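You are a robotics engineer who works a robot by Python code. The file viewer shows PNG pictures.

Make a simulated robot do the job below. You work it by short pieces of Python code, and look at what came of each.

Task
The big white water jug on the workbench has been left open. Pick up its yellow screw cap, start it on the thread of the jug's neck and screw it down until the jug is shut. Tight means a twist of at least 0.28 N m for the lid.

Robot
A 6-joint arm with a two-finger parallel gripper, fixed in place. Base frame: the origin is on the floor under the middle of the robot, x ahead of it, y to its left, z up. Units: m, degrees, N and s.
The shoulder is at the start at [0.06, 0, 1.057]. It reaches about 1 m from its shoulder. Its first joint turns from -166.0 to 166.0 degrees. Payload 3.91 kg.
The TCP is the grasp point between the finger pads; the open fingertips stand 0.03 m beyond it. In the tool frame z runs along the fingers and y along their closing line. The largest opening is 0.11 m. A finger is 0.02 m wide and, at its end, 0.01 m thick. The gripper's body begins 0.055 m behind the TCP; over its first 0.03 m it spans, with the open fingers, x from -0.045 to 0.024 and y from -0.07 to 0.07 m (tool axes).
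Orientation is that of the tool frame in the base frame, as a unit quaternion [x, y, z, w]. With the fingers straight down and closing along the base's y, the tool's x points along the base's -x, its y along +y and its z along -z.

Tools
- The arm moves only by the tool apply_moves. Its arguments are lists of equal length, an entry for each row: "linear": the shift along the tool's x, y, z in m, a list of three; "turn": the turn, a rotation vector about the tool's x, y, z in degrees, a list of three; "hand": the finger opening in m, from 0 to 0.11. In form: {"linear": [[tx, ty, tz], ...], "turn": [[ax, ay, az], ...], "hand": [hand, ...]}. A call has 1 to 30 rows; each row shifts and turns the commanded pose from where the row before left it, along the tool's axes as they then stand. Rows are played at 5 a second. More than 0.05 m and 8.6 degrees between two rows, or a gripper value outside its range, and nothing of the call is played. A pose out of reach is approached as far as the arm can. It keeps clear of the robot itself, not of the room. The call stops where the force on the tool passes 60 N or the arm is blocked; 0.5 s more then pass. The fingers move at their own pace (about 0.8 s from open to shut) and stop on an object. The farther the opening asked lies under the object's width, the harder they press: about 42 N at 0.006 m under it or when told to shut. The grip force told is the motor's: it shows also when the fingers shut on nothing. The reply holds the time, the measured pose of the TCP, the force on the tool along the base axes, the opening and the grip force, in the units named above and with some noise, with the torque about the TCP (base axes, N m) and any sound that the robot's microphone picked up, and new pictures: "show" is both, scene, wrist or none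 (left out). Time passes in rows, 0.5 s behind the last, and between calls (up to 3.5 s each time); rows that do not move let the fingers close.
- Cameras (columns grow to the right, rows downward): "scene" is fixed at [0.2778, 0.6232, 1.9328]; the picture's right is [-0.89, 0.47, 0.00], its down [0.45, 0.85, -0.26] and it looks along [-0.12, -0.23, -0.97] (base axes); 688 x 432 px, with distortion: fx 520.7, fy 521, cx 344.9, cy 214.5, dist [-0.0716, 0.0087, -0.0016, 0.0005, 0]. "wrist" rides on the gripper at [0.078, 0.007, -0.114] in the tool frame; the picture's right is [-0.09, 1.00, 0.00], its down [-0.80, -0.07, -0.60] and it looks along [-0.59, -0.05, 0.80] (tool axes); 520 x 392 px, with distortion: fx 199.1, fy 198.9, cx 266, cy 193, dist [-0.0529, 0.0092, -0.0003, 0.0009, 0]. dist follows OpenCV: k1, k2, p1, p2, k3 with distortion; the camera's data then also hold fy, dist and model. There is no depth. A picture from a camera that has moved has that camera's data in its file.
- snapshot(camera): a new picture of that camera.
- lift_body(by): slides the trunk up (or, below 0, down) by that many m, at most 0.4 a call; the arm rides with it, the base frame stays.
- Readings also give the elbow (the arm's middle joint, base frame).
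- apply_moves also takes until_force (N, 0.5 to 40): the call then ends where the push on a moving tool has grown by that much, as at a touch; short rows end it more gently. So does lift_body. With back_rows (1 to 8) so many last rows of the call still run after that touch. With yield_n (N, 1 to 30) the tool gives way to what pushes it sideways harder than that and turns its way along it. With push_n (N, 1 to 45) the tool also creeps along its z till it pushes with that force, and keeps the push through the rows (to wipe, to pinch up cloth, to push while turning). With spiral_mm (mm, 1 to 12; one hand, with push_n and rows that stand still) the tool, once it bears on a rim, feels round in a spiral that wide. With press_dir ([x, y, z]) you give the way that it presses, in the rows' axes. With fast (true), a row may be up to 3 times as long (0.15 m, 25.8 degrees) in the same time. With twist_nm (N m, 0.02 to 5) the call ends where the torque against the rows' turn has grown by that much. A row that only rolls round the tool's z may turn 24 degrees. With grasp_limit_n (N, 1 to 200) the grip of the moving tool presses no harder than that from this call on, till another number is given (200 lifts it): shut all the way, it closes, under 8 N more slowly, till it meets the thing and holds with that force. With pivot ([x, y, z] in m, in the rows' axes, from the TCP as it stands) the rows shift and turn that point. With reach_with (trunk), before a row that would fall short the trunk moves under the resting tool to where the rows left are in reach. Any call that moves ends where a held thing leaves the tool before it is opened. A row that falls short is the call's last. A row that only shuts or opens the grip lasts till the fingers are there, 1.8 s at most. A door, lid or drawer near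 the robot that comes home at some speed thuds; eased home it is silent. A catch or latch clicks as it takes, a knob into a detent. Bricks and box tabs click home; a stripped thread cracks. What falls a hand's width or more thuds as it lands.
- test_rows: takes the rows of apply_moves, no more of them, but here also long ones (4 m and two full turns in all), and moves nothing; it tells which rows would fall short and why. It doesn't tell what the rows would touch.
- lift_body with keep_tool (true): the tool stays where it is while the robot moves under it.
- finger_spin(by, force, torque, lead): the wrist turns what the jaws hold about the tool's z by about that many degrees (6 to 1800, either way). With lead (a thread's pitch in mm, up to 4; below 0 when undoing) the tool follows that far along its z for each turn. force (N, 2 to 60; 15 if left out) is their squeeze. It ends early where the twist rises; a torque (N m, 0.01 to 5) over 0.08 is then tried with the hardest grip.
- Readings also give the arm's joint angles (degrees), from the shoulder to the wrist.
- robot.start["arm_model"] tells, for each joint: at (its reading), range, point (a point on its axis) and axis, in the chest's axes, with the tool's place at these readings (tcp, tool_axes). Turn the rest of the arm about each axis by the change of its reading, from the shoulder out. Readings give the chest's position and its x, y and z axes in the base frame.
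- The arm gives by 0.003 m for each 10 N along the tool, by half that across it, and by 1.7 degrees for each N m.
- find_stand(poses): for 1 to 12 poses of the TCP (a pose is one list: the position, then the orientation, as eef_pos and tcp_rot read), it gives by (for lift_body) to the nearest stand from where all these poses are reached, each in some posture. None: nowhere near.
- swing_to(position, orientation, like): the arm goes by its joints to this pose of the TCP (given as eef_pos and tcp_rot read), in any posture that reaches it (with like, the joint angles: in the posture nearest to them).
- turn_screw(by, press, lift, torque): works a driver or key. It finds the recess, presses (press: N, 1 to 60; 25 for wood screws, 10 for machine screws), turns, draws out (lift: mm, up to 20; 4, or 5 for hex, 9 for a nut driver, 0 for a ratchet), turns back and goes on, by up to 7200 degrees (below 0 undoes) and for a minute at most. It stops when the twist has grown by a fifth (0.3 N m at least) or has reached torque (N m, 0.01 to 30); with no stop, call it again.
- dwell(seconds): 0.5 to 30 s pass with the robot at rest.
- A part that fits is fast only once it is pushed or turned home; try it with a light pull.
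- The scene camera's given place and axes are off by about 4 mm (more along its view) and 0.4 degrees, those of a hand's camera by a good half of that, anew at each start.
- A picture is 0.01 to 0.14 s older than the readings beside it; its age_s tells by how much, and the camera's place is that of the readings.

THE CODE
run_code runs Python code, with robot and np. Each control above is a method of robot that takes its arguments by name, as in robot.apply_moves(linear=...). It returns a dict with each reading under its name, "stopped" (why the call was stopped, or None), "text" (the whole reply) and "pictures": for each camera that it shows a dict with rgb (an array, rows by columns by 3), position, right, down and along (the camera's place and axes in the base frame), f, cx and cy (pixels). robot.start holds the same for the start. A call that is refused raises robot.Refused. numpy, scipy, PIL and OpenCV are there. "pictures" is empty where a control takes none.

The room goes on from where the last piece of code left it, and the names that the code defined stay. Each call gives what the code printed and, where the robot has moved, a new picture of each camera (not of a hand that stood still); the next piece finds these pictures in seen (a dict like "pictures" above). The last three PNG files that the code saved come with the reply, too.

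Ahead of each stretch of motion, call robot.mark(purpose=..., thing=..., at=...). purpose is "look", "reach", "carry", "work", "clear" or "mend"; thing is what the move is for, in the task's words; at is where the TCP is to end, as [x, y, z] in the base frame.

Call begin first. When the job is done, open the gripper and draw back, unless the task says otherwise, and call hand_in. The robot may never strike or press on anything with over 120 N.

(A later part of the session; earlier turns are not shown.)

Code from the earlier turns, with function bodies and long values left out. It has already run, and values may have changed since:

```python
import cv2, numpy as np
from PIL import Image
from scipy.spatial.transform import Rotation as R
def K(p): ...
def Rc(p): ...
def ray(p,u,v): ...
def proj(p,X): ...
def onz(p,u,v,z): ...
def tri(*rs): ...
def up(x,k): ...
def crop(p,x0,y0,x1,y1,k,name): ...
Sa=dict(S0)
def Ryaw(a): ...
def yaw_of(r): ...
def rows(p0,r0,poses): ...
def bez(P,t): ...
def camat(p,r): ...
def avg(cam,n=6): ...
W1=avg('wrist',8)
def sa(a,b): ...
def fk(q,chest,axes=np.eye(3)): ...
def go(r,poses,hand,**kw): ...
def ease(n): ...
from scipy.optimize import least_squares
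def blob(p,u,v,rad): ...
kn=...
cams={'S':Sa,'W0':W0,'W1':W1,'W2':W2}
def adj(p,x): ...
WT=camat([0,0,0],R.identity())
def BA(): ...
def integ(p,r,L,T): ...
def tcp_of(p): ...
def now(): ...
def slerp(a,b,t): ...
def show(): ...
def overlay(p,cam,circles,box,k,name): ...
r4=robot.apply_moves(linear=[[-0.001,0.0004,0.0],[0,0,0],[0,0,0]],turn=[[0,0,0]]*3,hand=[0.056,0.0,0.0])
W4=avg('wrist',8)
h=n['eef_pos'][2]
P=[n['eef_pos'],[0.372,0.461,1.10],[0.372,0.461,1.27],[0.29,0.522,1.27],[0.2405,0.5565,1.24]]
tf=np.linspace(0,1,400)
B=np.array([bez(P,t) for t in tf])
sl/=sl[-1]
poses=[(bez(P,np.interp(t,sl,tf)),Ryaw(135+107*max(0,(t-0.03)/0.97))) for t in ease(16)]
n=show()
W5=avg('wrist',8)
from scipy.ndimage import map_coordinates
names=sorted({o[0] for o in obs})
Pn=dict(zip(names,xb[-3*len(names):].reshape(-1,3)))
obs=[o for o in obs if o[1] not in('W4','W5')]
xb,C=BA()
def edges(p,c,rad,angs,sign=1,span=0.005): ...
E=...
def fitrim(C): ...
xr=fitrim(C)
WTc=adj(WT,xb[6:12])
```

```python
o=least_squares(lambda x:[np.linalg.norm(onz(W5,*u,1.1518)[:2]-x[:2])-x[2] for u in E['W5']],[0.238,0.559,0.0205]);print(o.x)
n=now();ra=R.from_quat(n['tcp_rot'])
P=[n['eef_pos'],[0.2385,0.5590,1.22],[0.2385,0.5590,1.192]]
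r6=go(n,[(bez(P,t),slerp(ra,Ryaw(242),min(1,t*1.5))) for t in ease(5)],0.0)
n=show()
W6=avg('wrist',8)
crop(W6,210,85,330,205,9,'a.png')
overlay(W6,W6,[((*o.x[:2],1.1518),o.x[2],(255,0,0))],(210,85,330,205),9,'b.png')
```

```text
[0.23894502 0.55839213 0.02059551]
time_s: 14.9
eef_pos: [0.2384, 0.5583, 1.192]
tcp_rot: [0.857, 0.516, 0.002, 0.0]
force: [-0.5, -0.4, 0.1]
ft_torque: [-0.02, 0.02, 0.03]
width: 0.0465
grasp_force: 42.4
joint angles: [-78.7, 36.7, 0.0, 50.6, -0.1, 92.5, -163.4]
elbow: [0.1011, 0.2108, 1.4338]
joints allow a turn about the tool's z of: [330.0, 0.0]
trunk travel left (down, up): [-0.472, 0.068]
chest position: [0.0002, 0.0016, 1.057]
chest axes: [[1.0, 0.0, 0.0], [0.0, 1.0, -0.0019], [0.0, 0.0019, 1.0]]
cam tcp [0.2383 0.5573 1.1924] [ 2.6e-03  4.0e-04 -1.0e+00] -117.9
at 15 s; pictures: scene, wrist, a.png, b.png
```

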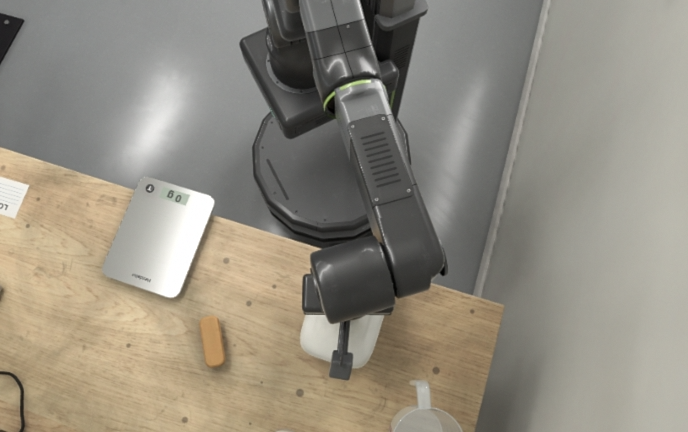

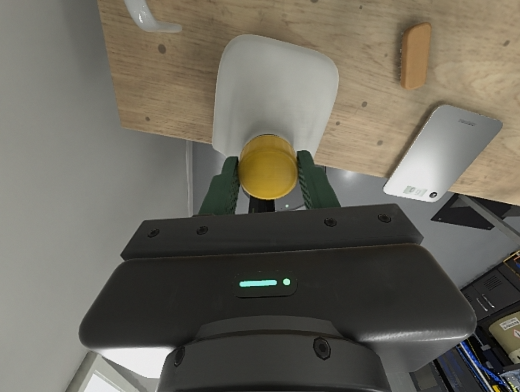

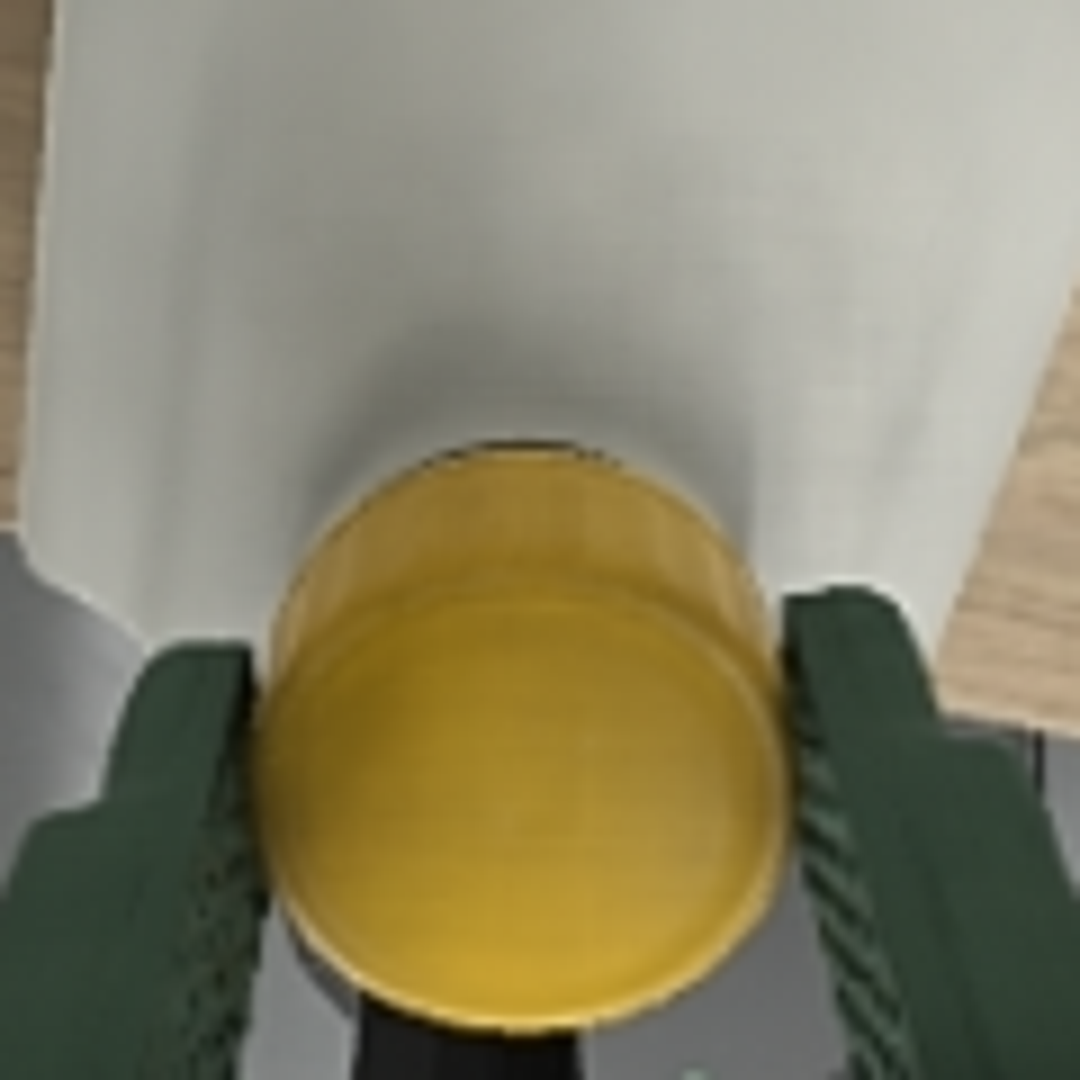

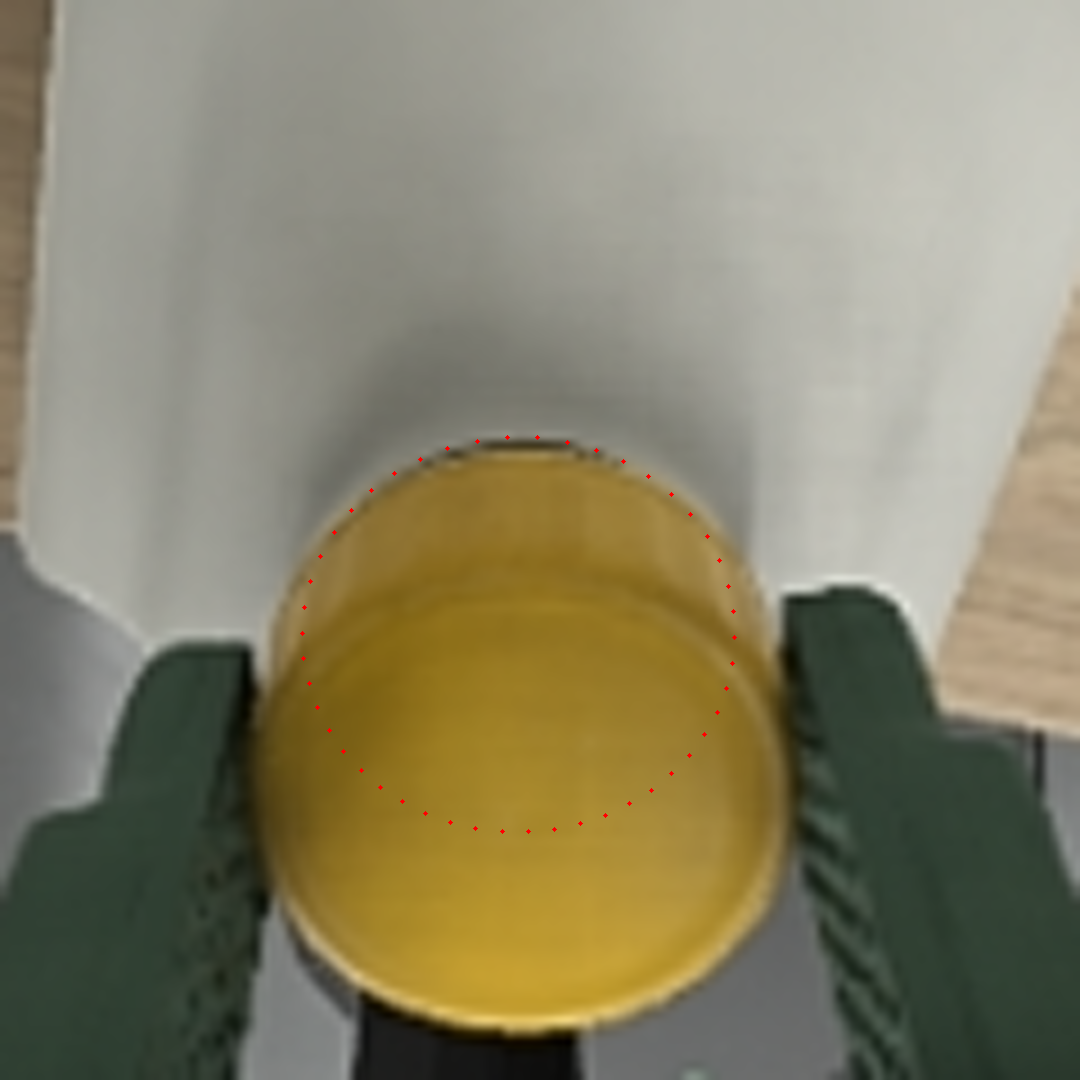

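```python
n=now();ra=R.from_quat(n['tcp_rot']);p=n['eef_pos']
poses=[(p+np.array([0.0002*min(1,i/2),0.0011*min(1,i/2),-0.0018*i]),ra) for i in range(1,15)]
r7=go(n,poses,0.0,until_force=5)
n=show()
W7=avg('wrist',8)
overlay(W7,W7,[((*o.x[:2],1.1518),o.x[2],(255,0,0))],(210,85,330,205),9,'b.png')
```

```text
time_s: 16.9
eef_pos: [0.2396, 0.5602, 1.1827]
tcp_rot: [0.857, 0.515, -0.001, 0.0]
force: [1.6, -2.7, -1.0]
ft_torque: [0.15, 0.02, -0.02]
width: 0.0465
grasp_force: 42.0
joint angles: [-78.6, 37.2, 0.0, 51.4, 0.1, 91.4, -163.5]
elbow: [0.1041, 0.2148, 1.4304]
joints allow a turn about the tool's z of: [330.0, 0.0]
trunk travel left (down, up): [-0.472, 0.068]
chest position: [0.0003, 0.0013, 1.0569]
chest axes: [[1.0, -0.0001, -0.0001], [0.0001, 1.0, -0.0016], [0.0001, 0.0016, 1.0]]
stopped in row 7: the force on the tool changed by as much as was asked; the commanded pose now lies on the row's line, as far along as the tool got
cam tcp [0.2389 0.5585 1.182 ] [-0.0022 -0.0025 -1.    ] -117.8
at 17 s; pictures: scene, wrist, b.png
```

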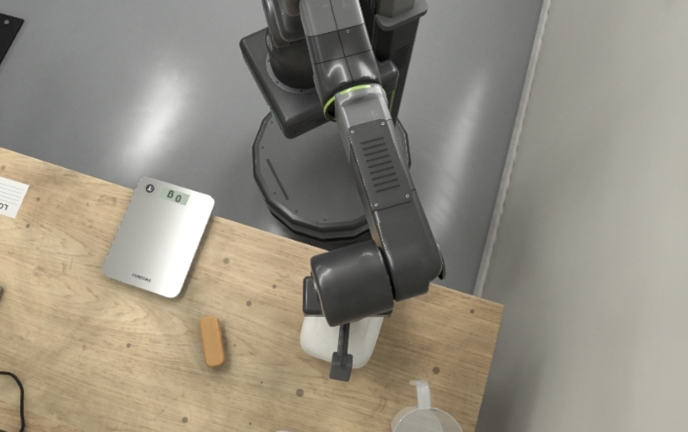

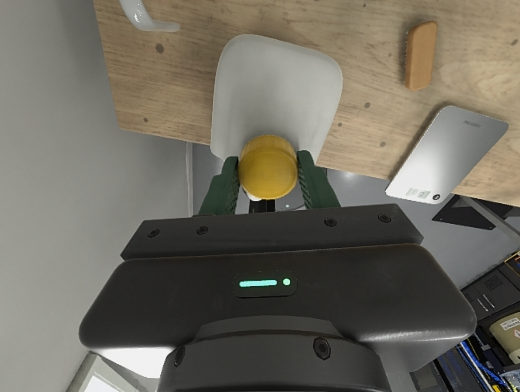

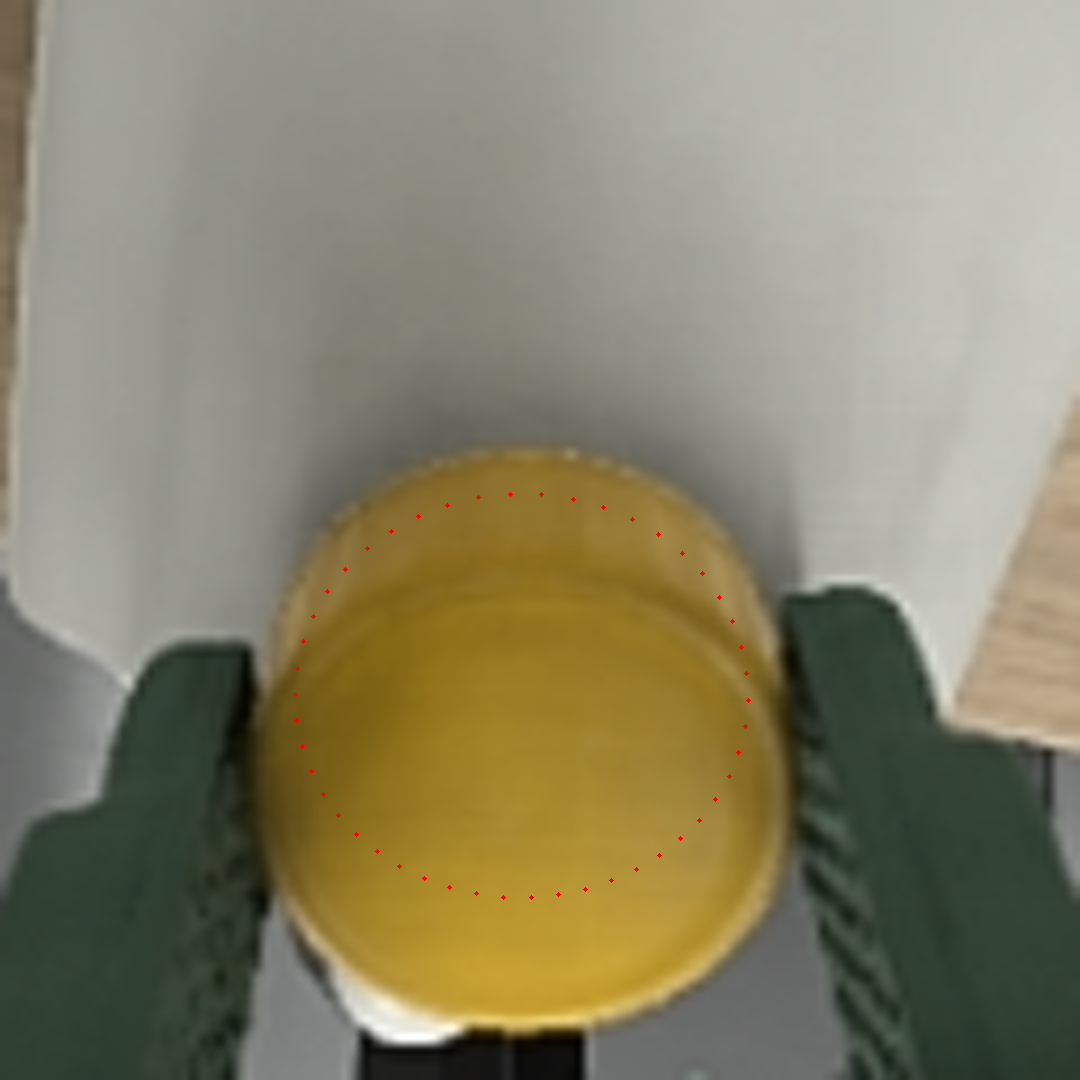

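```python
robot.mark(purpose='work',thing='yellow screw cap',at=[0.239,0.559,1.178])
T=[[0,0,6]]+[[0,0,12]]*14+[[0,0,6]]
r8=robot.apply_moves(linear=[[0,0,0]]*len(T),turn=T,hand=[0.0]*len(T),push_n=8,twist_nm=0.35);print(r8['text'])
n=show()
W8=avg('wrist',6);S8=avg('scene',6)
overlay(W8,W8,[((*o.x[:2],1.1518),o.x[2],(255,0,0))],(210,85,330,205),9,'b.png')
def jugcmp(S,name='a.png'):
    box=(280,245,410,385);k=7
    f=lambda p:cv2.resize(p['rgb'][box[1]:box[3],box[0]:box[2]],None,fx=k,fy=k,interpolation=cv2.INTER_CUBIC)
    a=f(Sa);b=f(S);e=cv2.Canny(cv2.GaussianBlur(a[:,:,2],(0,0),2),12,25)>0
    b[e]=(255,0,0);Image.fromarray(b).save(name)
jugcmp(S8)
```

```text
time_s: 20.6
eef_pos: [0.2398, 0.5613, 1.1817]
tcp_rot: [-0.514, 0.858, -0.001, 0.002]
force: [4.2, 5.3, 8.0]
ft_torque: [0.11, -0.13, 0.07]
width: 0.0465
grasp_force: 41.0
joint angles: [-78.7, 37.4, 0.0, 51.4, -0.2, 91.1, 16.7]
elbow: [0.1046, 0.2188, 1.4296]
joints allow a turn about the tool's z of: [150.0, -180.0]
trunk travel left (down, up): [-0.472, 0.068]
chest position: [0.0005, 0.0018, 1.057]
chest axes: [[1.0, -0.0001, -0.0002], [0.0001, 1.0, -0.0021], [0.0002, 0.0021, 1.0]]
cam tcp [0.2375 0.5618 1.1805] [ 0.0022  0.0019 -1.    ] 62.0
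at 21 s; pictures: scene, wrist, b.png, a.png
```

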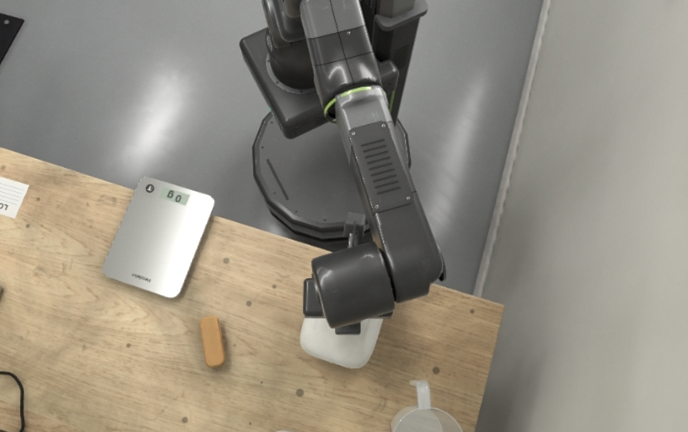

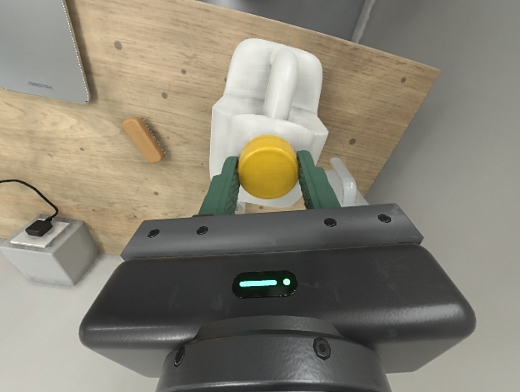

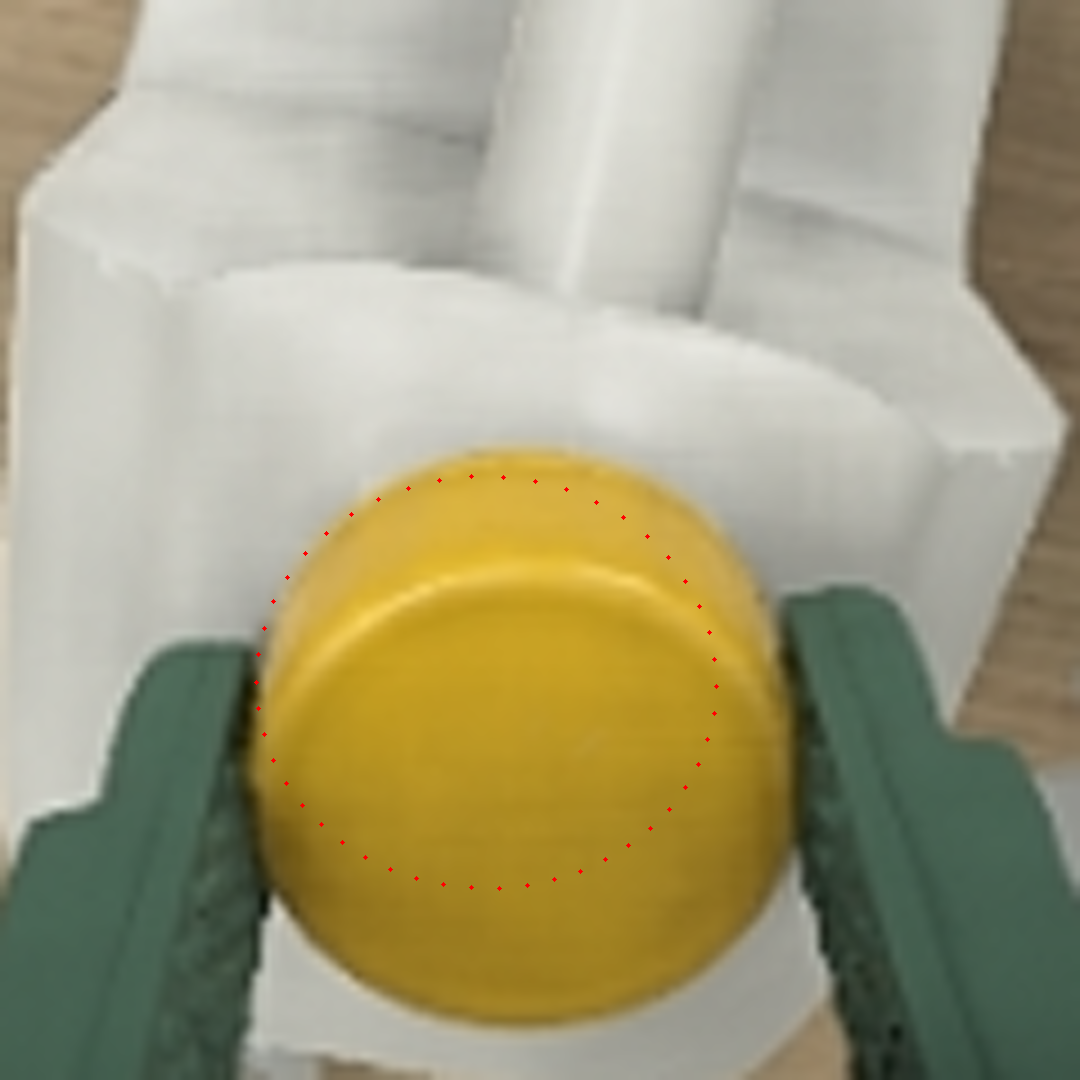

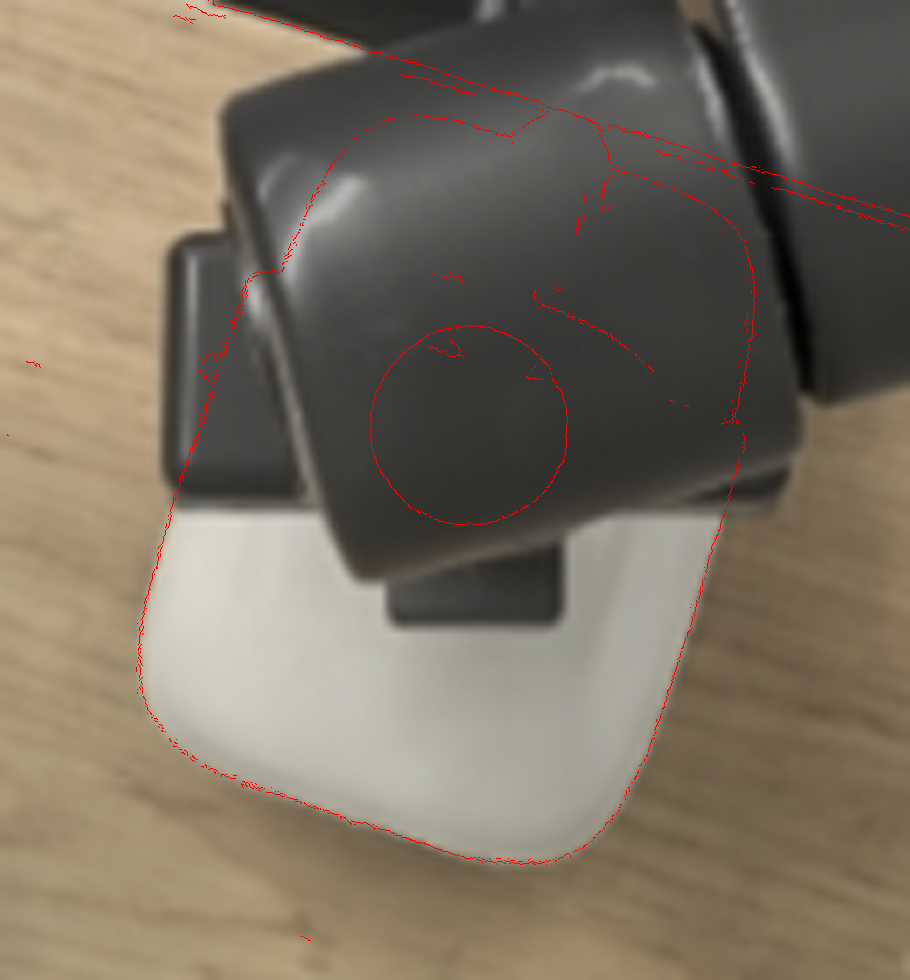

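```python
ra=R.from_quat(r8['tcp_rot'])
T=[[0,0,5]]+[[0,0,8.5]]*16+[[0,0,7]]
L=[[0,0,0]]*len(T);L[0]=ra.inv().apply([0.0005,0.0004,0]).tolist()
r9=robot.apply_moves(linear=L,turn=T,hand=[0.0]*len(T),push_n=8,twist_nm=0.35);print(r9['text'])
n=show()
W9=avg('wrist',6);S9=avg('scene',6)
crop(W9,210,85,330,205,9,'b.png')
jugcmp(S9)
```

```text
time_s: 23.4
eef_pos: [0.2399, 0.5603, 1.1789]
tcp_rot: [0.178, 0.984, -0.002, 0.0]
force: [1.3, -1.8, -1.2]
ft_torque: [0.04, 0.06, -0.45]
width: 0.0465
grasp_force: 42.4
joint angles: [-78.5, 37.4, 0.0, 51.4, 0.0, 91.2, 99.1]
elbow: [0.1046, 0.2188, 1.4296]
joints allow a turn about the tool's z of: [70.0, -270.0]
trunk travel left (down, up): [-0.472, 0.068]
chest position: [0.0003, 0.0014, 1.0568]
chest axes: [[1.0, -0.0001, -0.0001], [0.0001, 1.0, -0.0018], [0.0001, 0.0018, 1.0]]
stopped in row 12: the torque grew by the amount asked; the commanded pose is now the measured one
cam tcp [0.2398 0.5618 1.1787] [-0.     -0.0015 -1.    ] -20.6
at 23 s; pictures: scene, wrist, b.png, a.png
```

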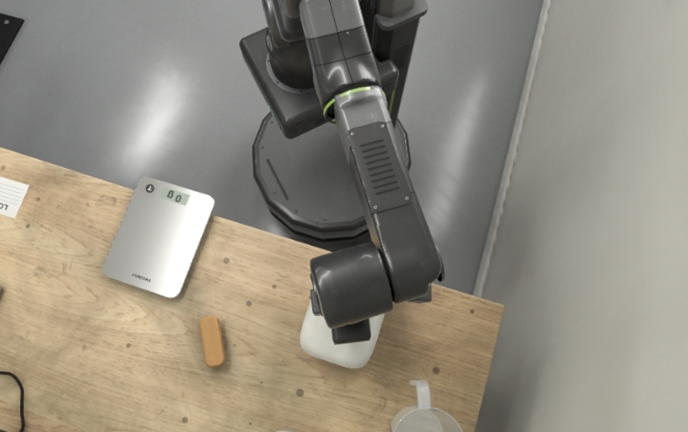

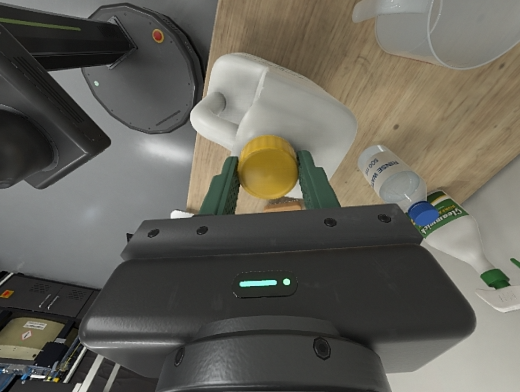

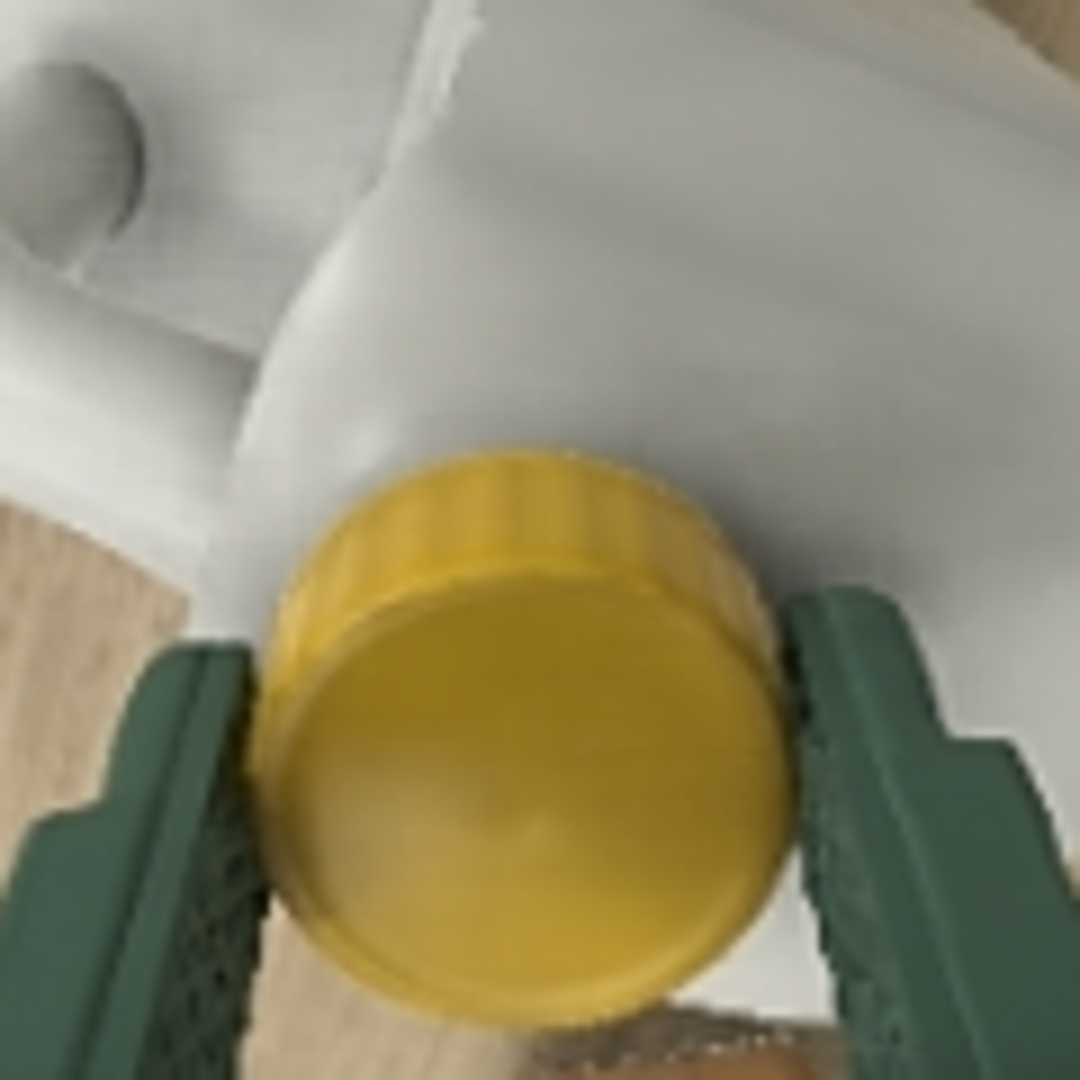

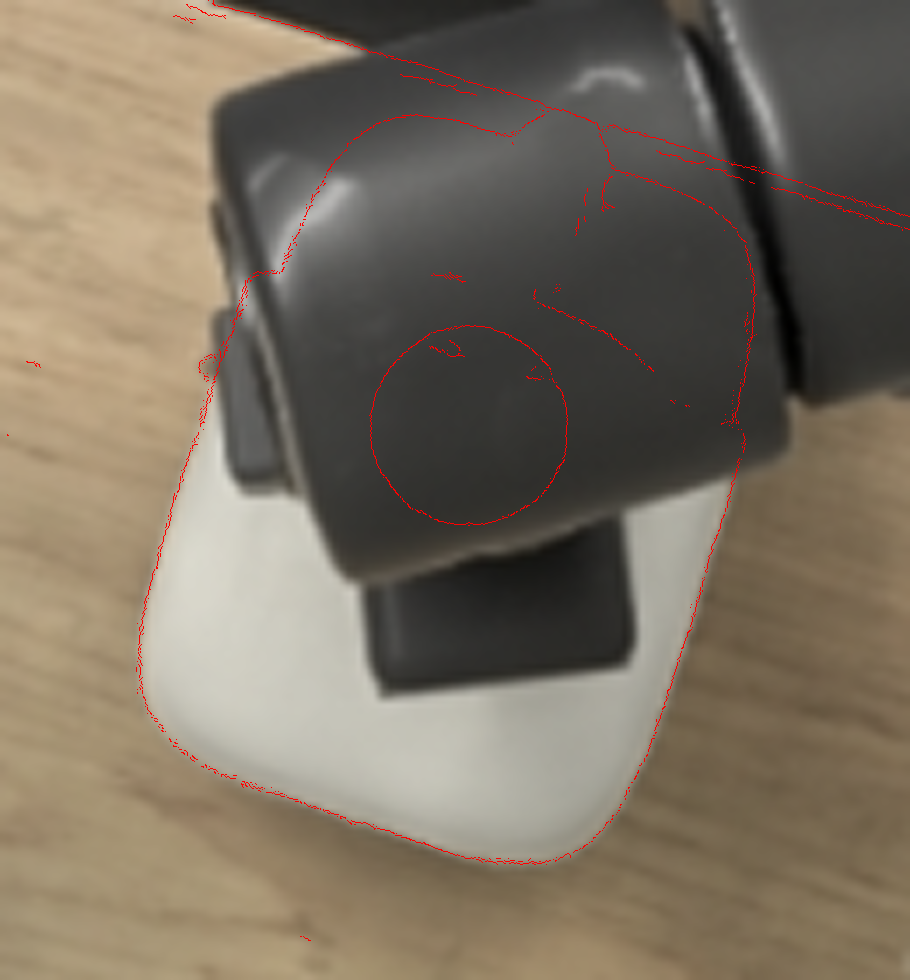

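```python
r10=robot.apply_moves(linear=[[0,0,0.0005],[0,0,0.0005]],turn=[[0,0,0.5]]*2,hand=[0.0]*2,twist_nm=0.7);print(r10['text'])
n=show()
```

```text
time_s: 24.0
eef_pos: [0.2399, 0.5603, 1.1789]
tcp_rot: [0.18, 0.984, -0.002, 0.0]
force: [2.1, -2.5, 1.0]
ft_torque: [0.06, -0.02, -0.05]
width: 0.0465
grasp_force: 41.7
joint angles: [-78.5, 37.5, 0.0, 51.4, -0.1, 91.2, 99.3]
elbow: [0.1046, 0.2188, 1.4296]
joints allow a turn about the tool's z of: [70.0, -270.0]
trunk travel left (down, up): [-0.472, 0.068]
chest position: [0.0003, 0.0014, 1.057]
chest axes: [[1.0, 0.0, -0.0001], [0.0, 1.0, -0.0017], [0.0001, 0.0017, 1.0]]
cam tcp [0.2396 0.5601 1.1788] [ 0.002  -0.0019 -1.    ] -20.7
at 24 s; pictures: scene, wrist
```

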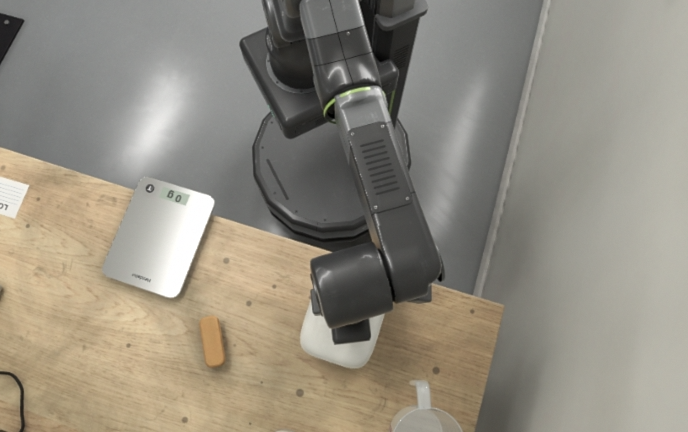

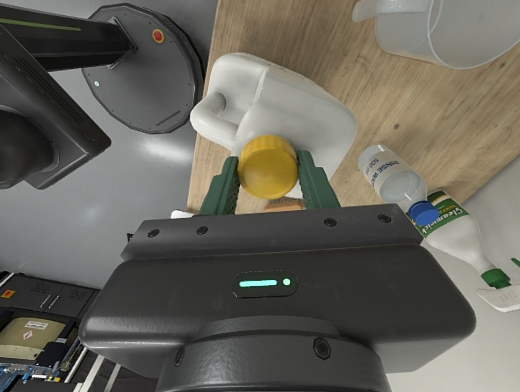

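```python
r11=robot.apply_moves(linear=[[0,0,0.0002]]*4,turn=[[0,0,0.5]]*4,hand=[0.0]*4,twist_nm=0.7);print(r11['text'])
n=show()
S11=avg('scene',6);jugcmp(S11)
```

```text
time_s: 25.1
eef_pos: [0.2399, 0.5602, 1.1789]
tcp_rot: [0.19, 0.982, -0.001, 0.0]
force: [1.7, -1.3, 4.2]
ft_torque: [-0.01, 0.02, 0.5]
width: 0.0465
grasp_force: 41.8
joint angles: [-78.5, 37.5, 0.0, 51.5, 0.0, 91.2, 100.3]
elbow: [0.1046, 0.2188, 1.4296]
joints allow a turn about the tool's z of: [70.0, -270.0]
trunk travel left (down, up): [-0.472, 0.068]
chest position: [0.0003, 0.0013, 1.057]
chest axes: [[1.0, 0.0, -0.0001], [0.0, 1.0, -0.0016], [0.0001, 0.0016, 1.0]]
cam tcp [0.2394 0.5606 1.1791] [ 0.0024 -0.0022 -1.    ] -21.8
at 25 s; pictures: scene, wrist, a.png
```

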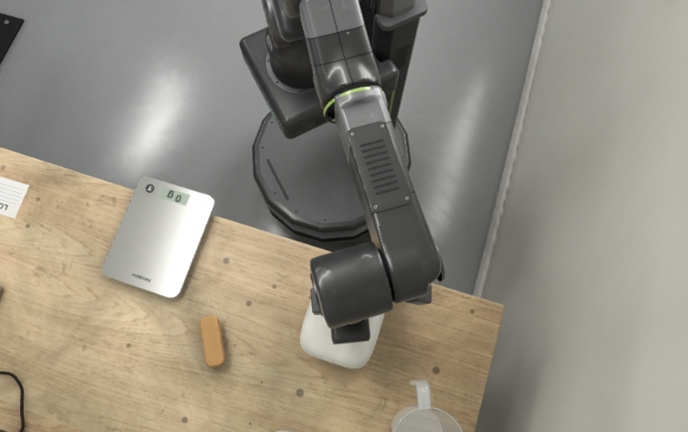

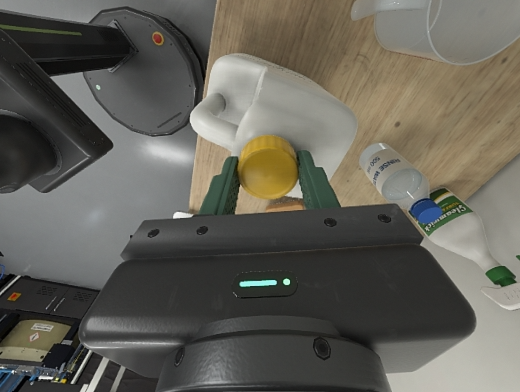

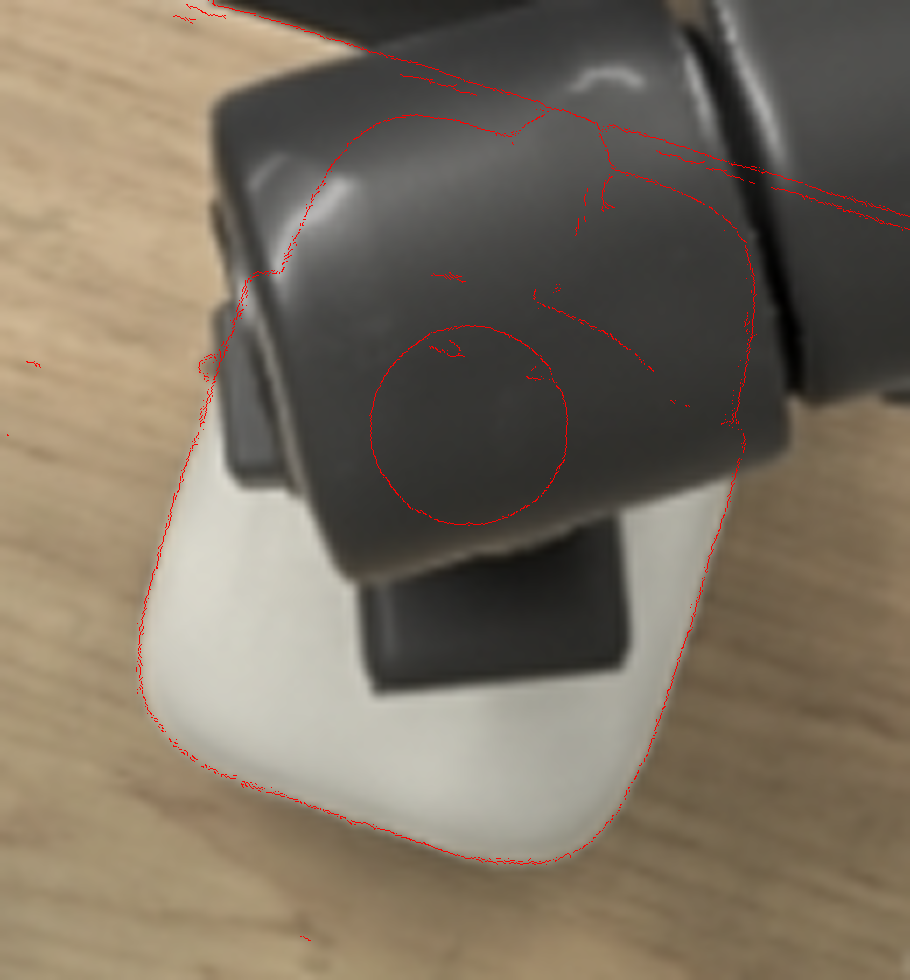

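```python
r12=robot.apply_moves(linear=[[0,0,-0.0018]]*2,turn=[[0,0,0]]*2,hand=[0.0]*2);print(r12['text'])
n=show()
```

```text
time_s: 25.7
eef_pos: [0.2399, 0.5603, 1.1789]
tcp_rot: [0.191, 0.982, -0.001, 0.0]
force: [-0.7, -1.8, -4.6]
ft_torque: [0.08, 0.0, 0.44]
width: 0.0465
grasp_force: 41.9
joint angles: [-78.5, 37.4, 0.0, 51.5, 0.0, 91.2, 100.4]
elbow: [0.1046, 0.2188, 1.4296]
joints allow a turn about the tool's z of: [70.0, -270.0]
trunk travel left (down, up): [-0.472, 0.068]
chest position: [0.0004, 0.0016, 1.0568]
chest axes: [[1.0, -0.0001, -0.0002], [0.0001, 1.0, -0.0019], [0.0002, 0.0019, 1.0]]
cam tcp [0.2394 0.5606 1.1791] [ 0.0016 -0.003  -1.    ] -21.9
at 26 s; pictures: scene, wrist
```

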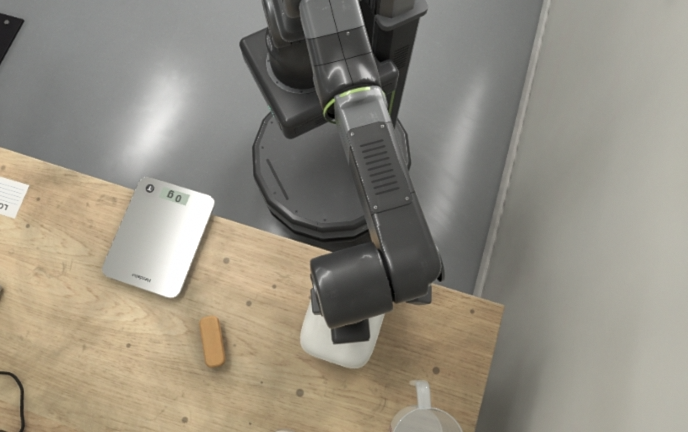

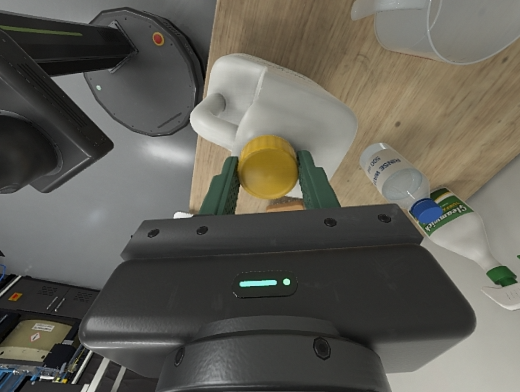

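```python
n=now();ra=R.from_quat(n['tcp_rot']);p=n['eef_pos']
P=[p,[p[0],p[1],1.27],[0.23,0.53,1.285],[0.19,0.40,1.285]]
robot.mark(purpose='clear',thing='yellow screw cap',at=P[-1])
poses=[(p,ra)]+[(bez(P,t),ra) for t in ease(9)]
r13=go(n,poses,0.085)
W13=avg('wrist',6);S13=avg('scene',6);jugcmp(S13)
u=proj(W13,[0.239,0.56,1.155])[0].astype(int)
crop(W13,u[0]-50,u[1]-50,u[0]+50,u[1]+50,10,'b.png')
```

```text
time_s: 29.4
eef_pos: [0.1847, 0.4006, 1.2895]
tcp_rot: [0.198, 0.98, -0.002, 0.001]
force: [0.1, -0.1, -0.5]
ft_torque: [-0.04, -0.01, 0.01]
width: 0.0846
grasp_force: 0.0
joint angles: [-81.5, 13.4, 0.0, 67.5, -0.1, 99.2, 104.3]
elbow: [0.0667, 0.0483, 1.4865]
joints allow a turn about the tool's z of: [60.0, -270.0]
trunk travel left (down, up): [-0.472, 0.068]
chest position: [-0.0002, 0.0012, 1.057]
chest axes: [[1.0, 0.0, 0.0003], [0.0, 1.0, -0.001], [-0.0003, 0.001, 1.0]]
at 29 s; pictures: scene, wrist, a.png, b.png
```

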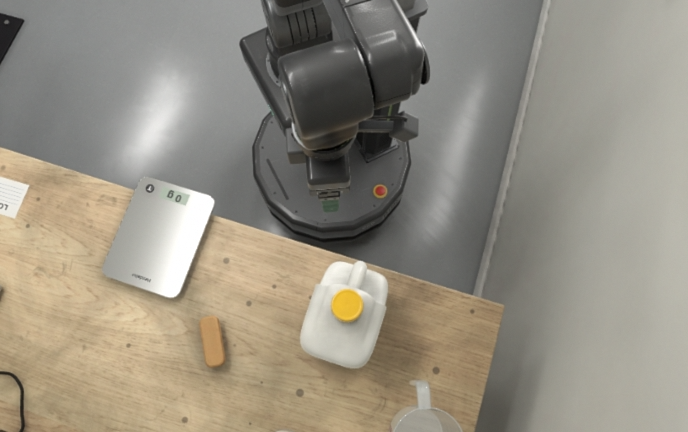

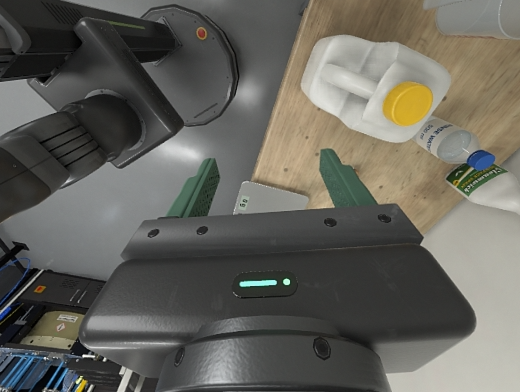

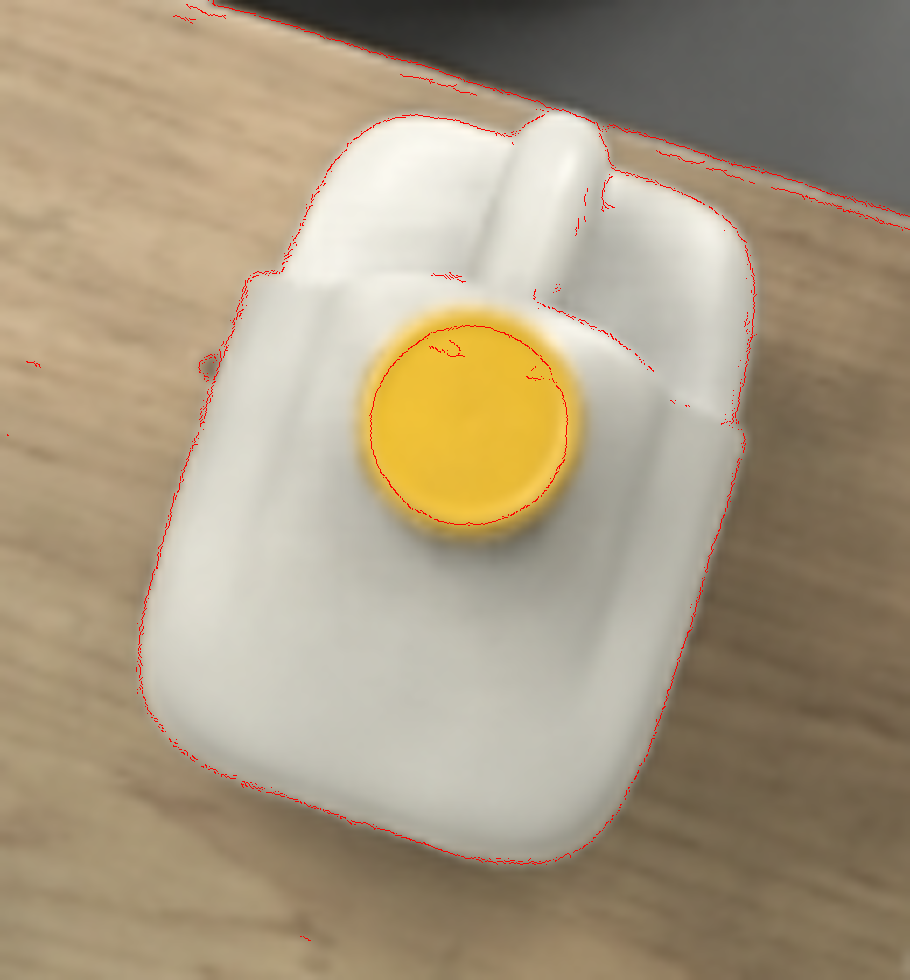

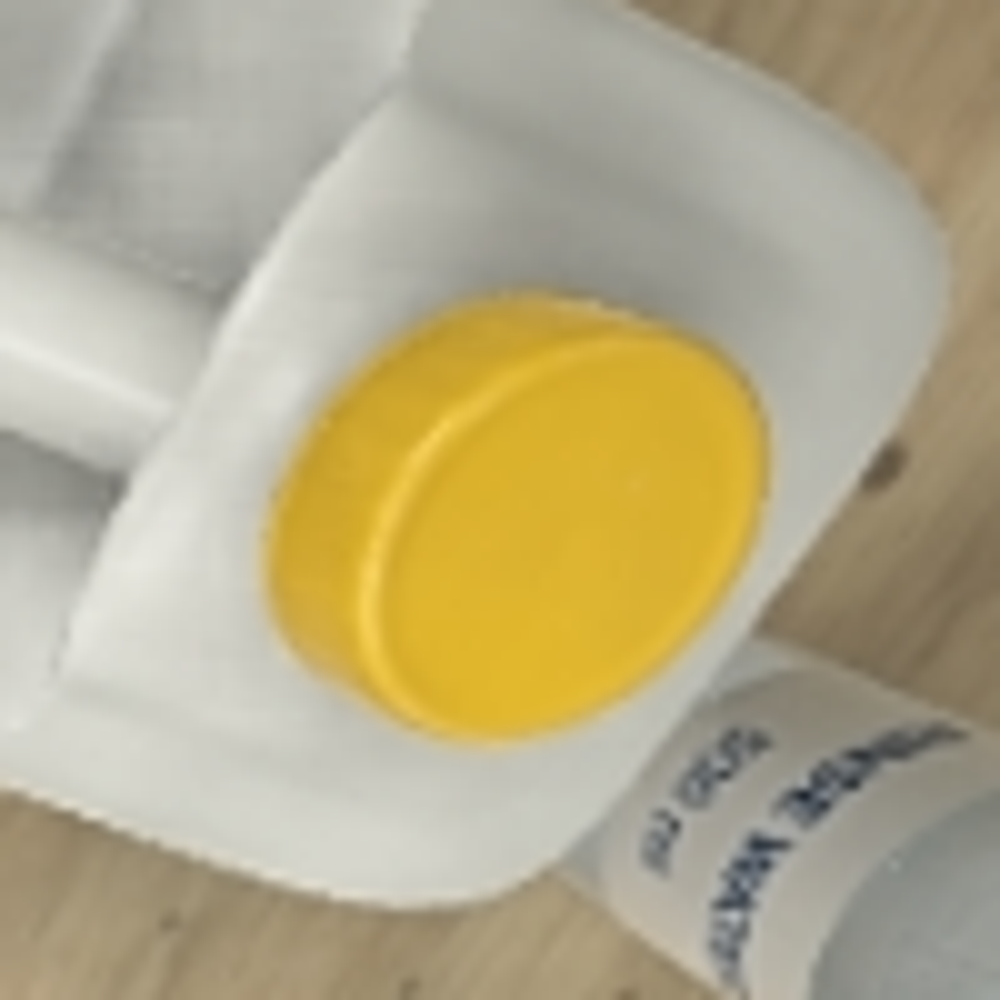

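Request:
hand_in()

```text
Handed in.
```

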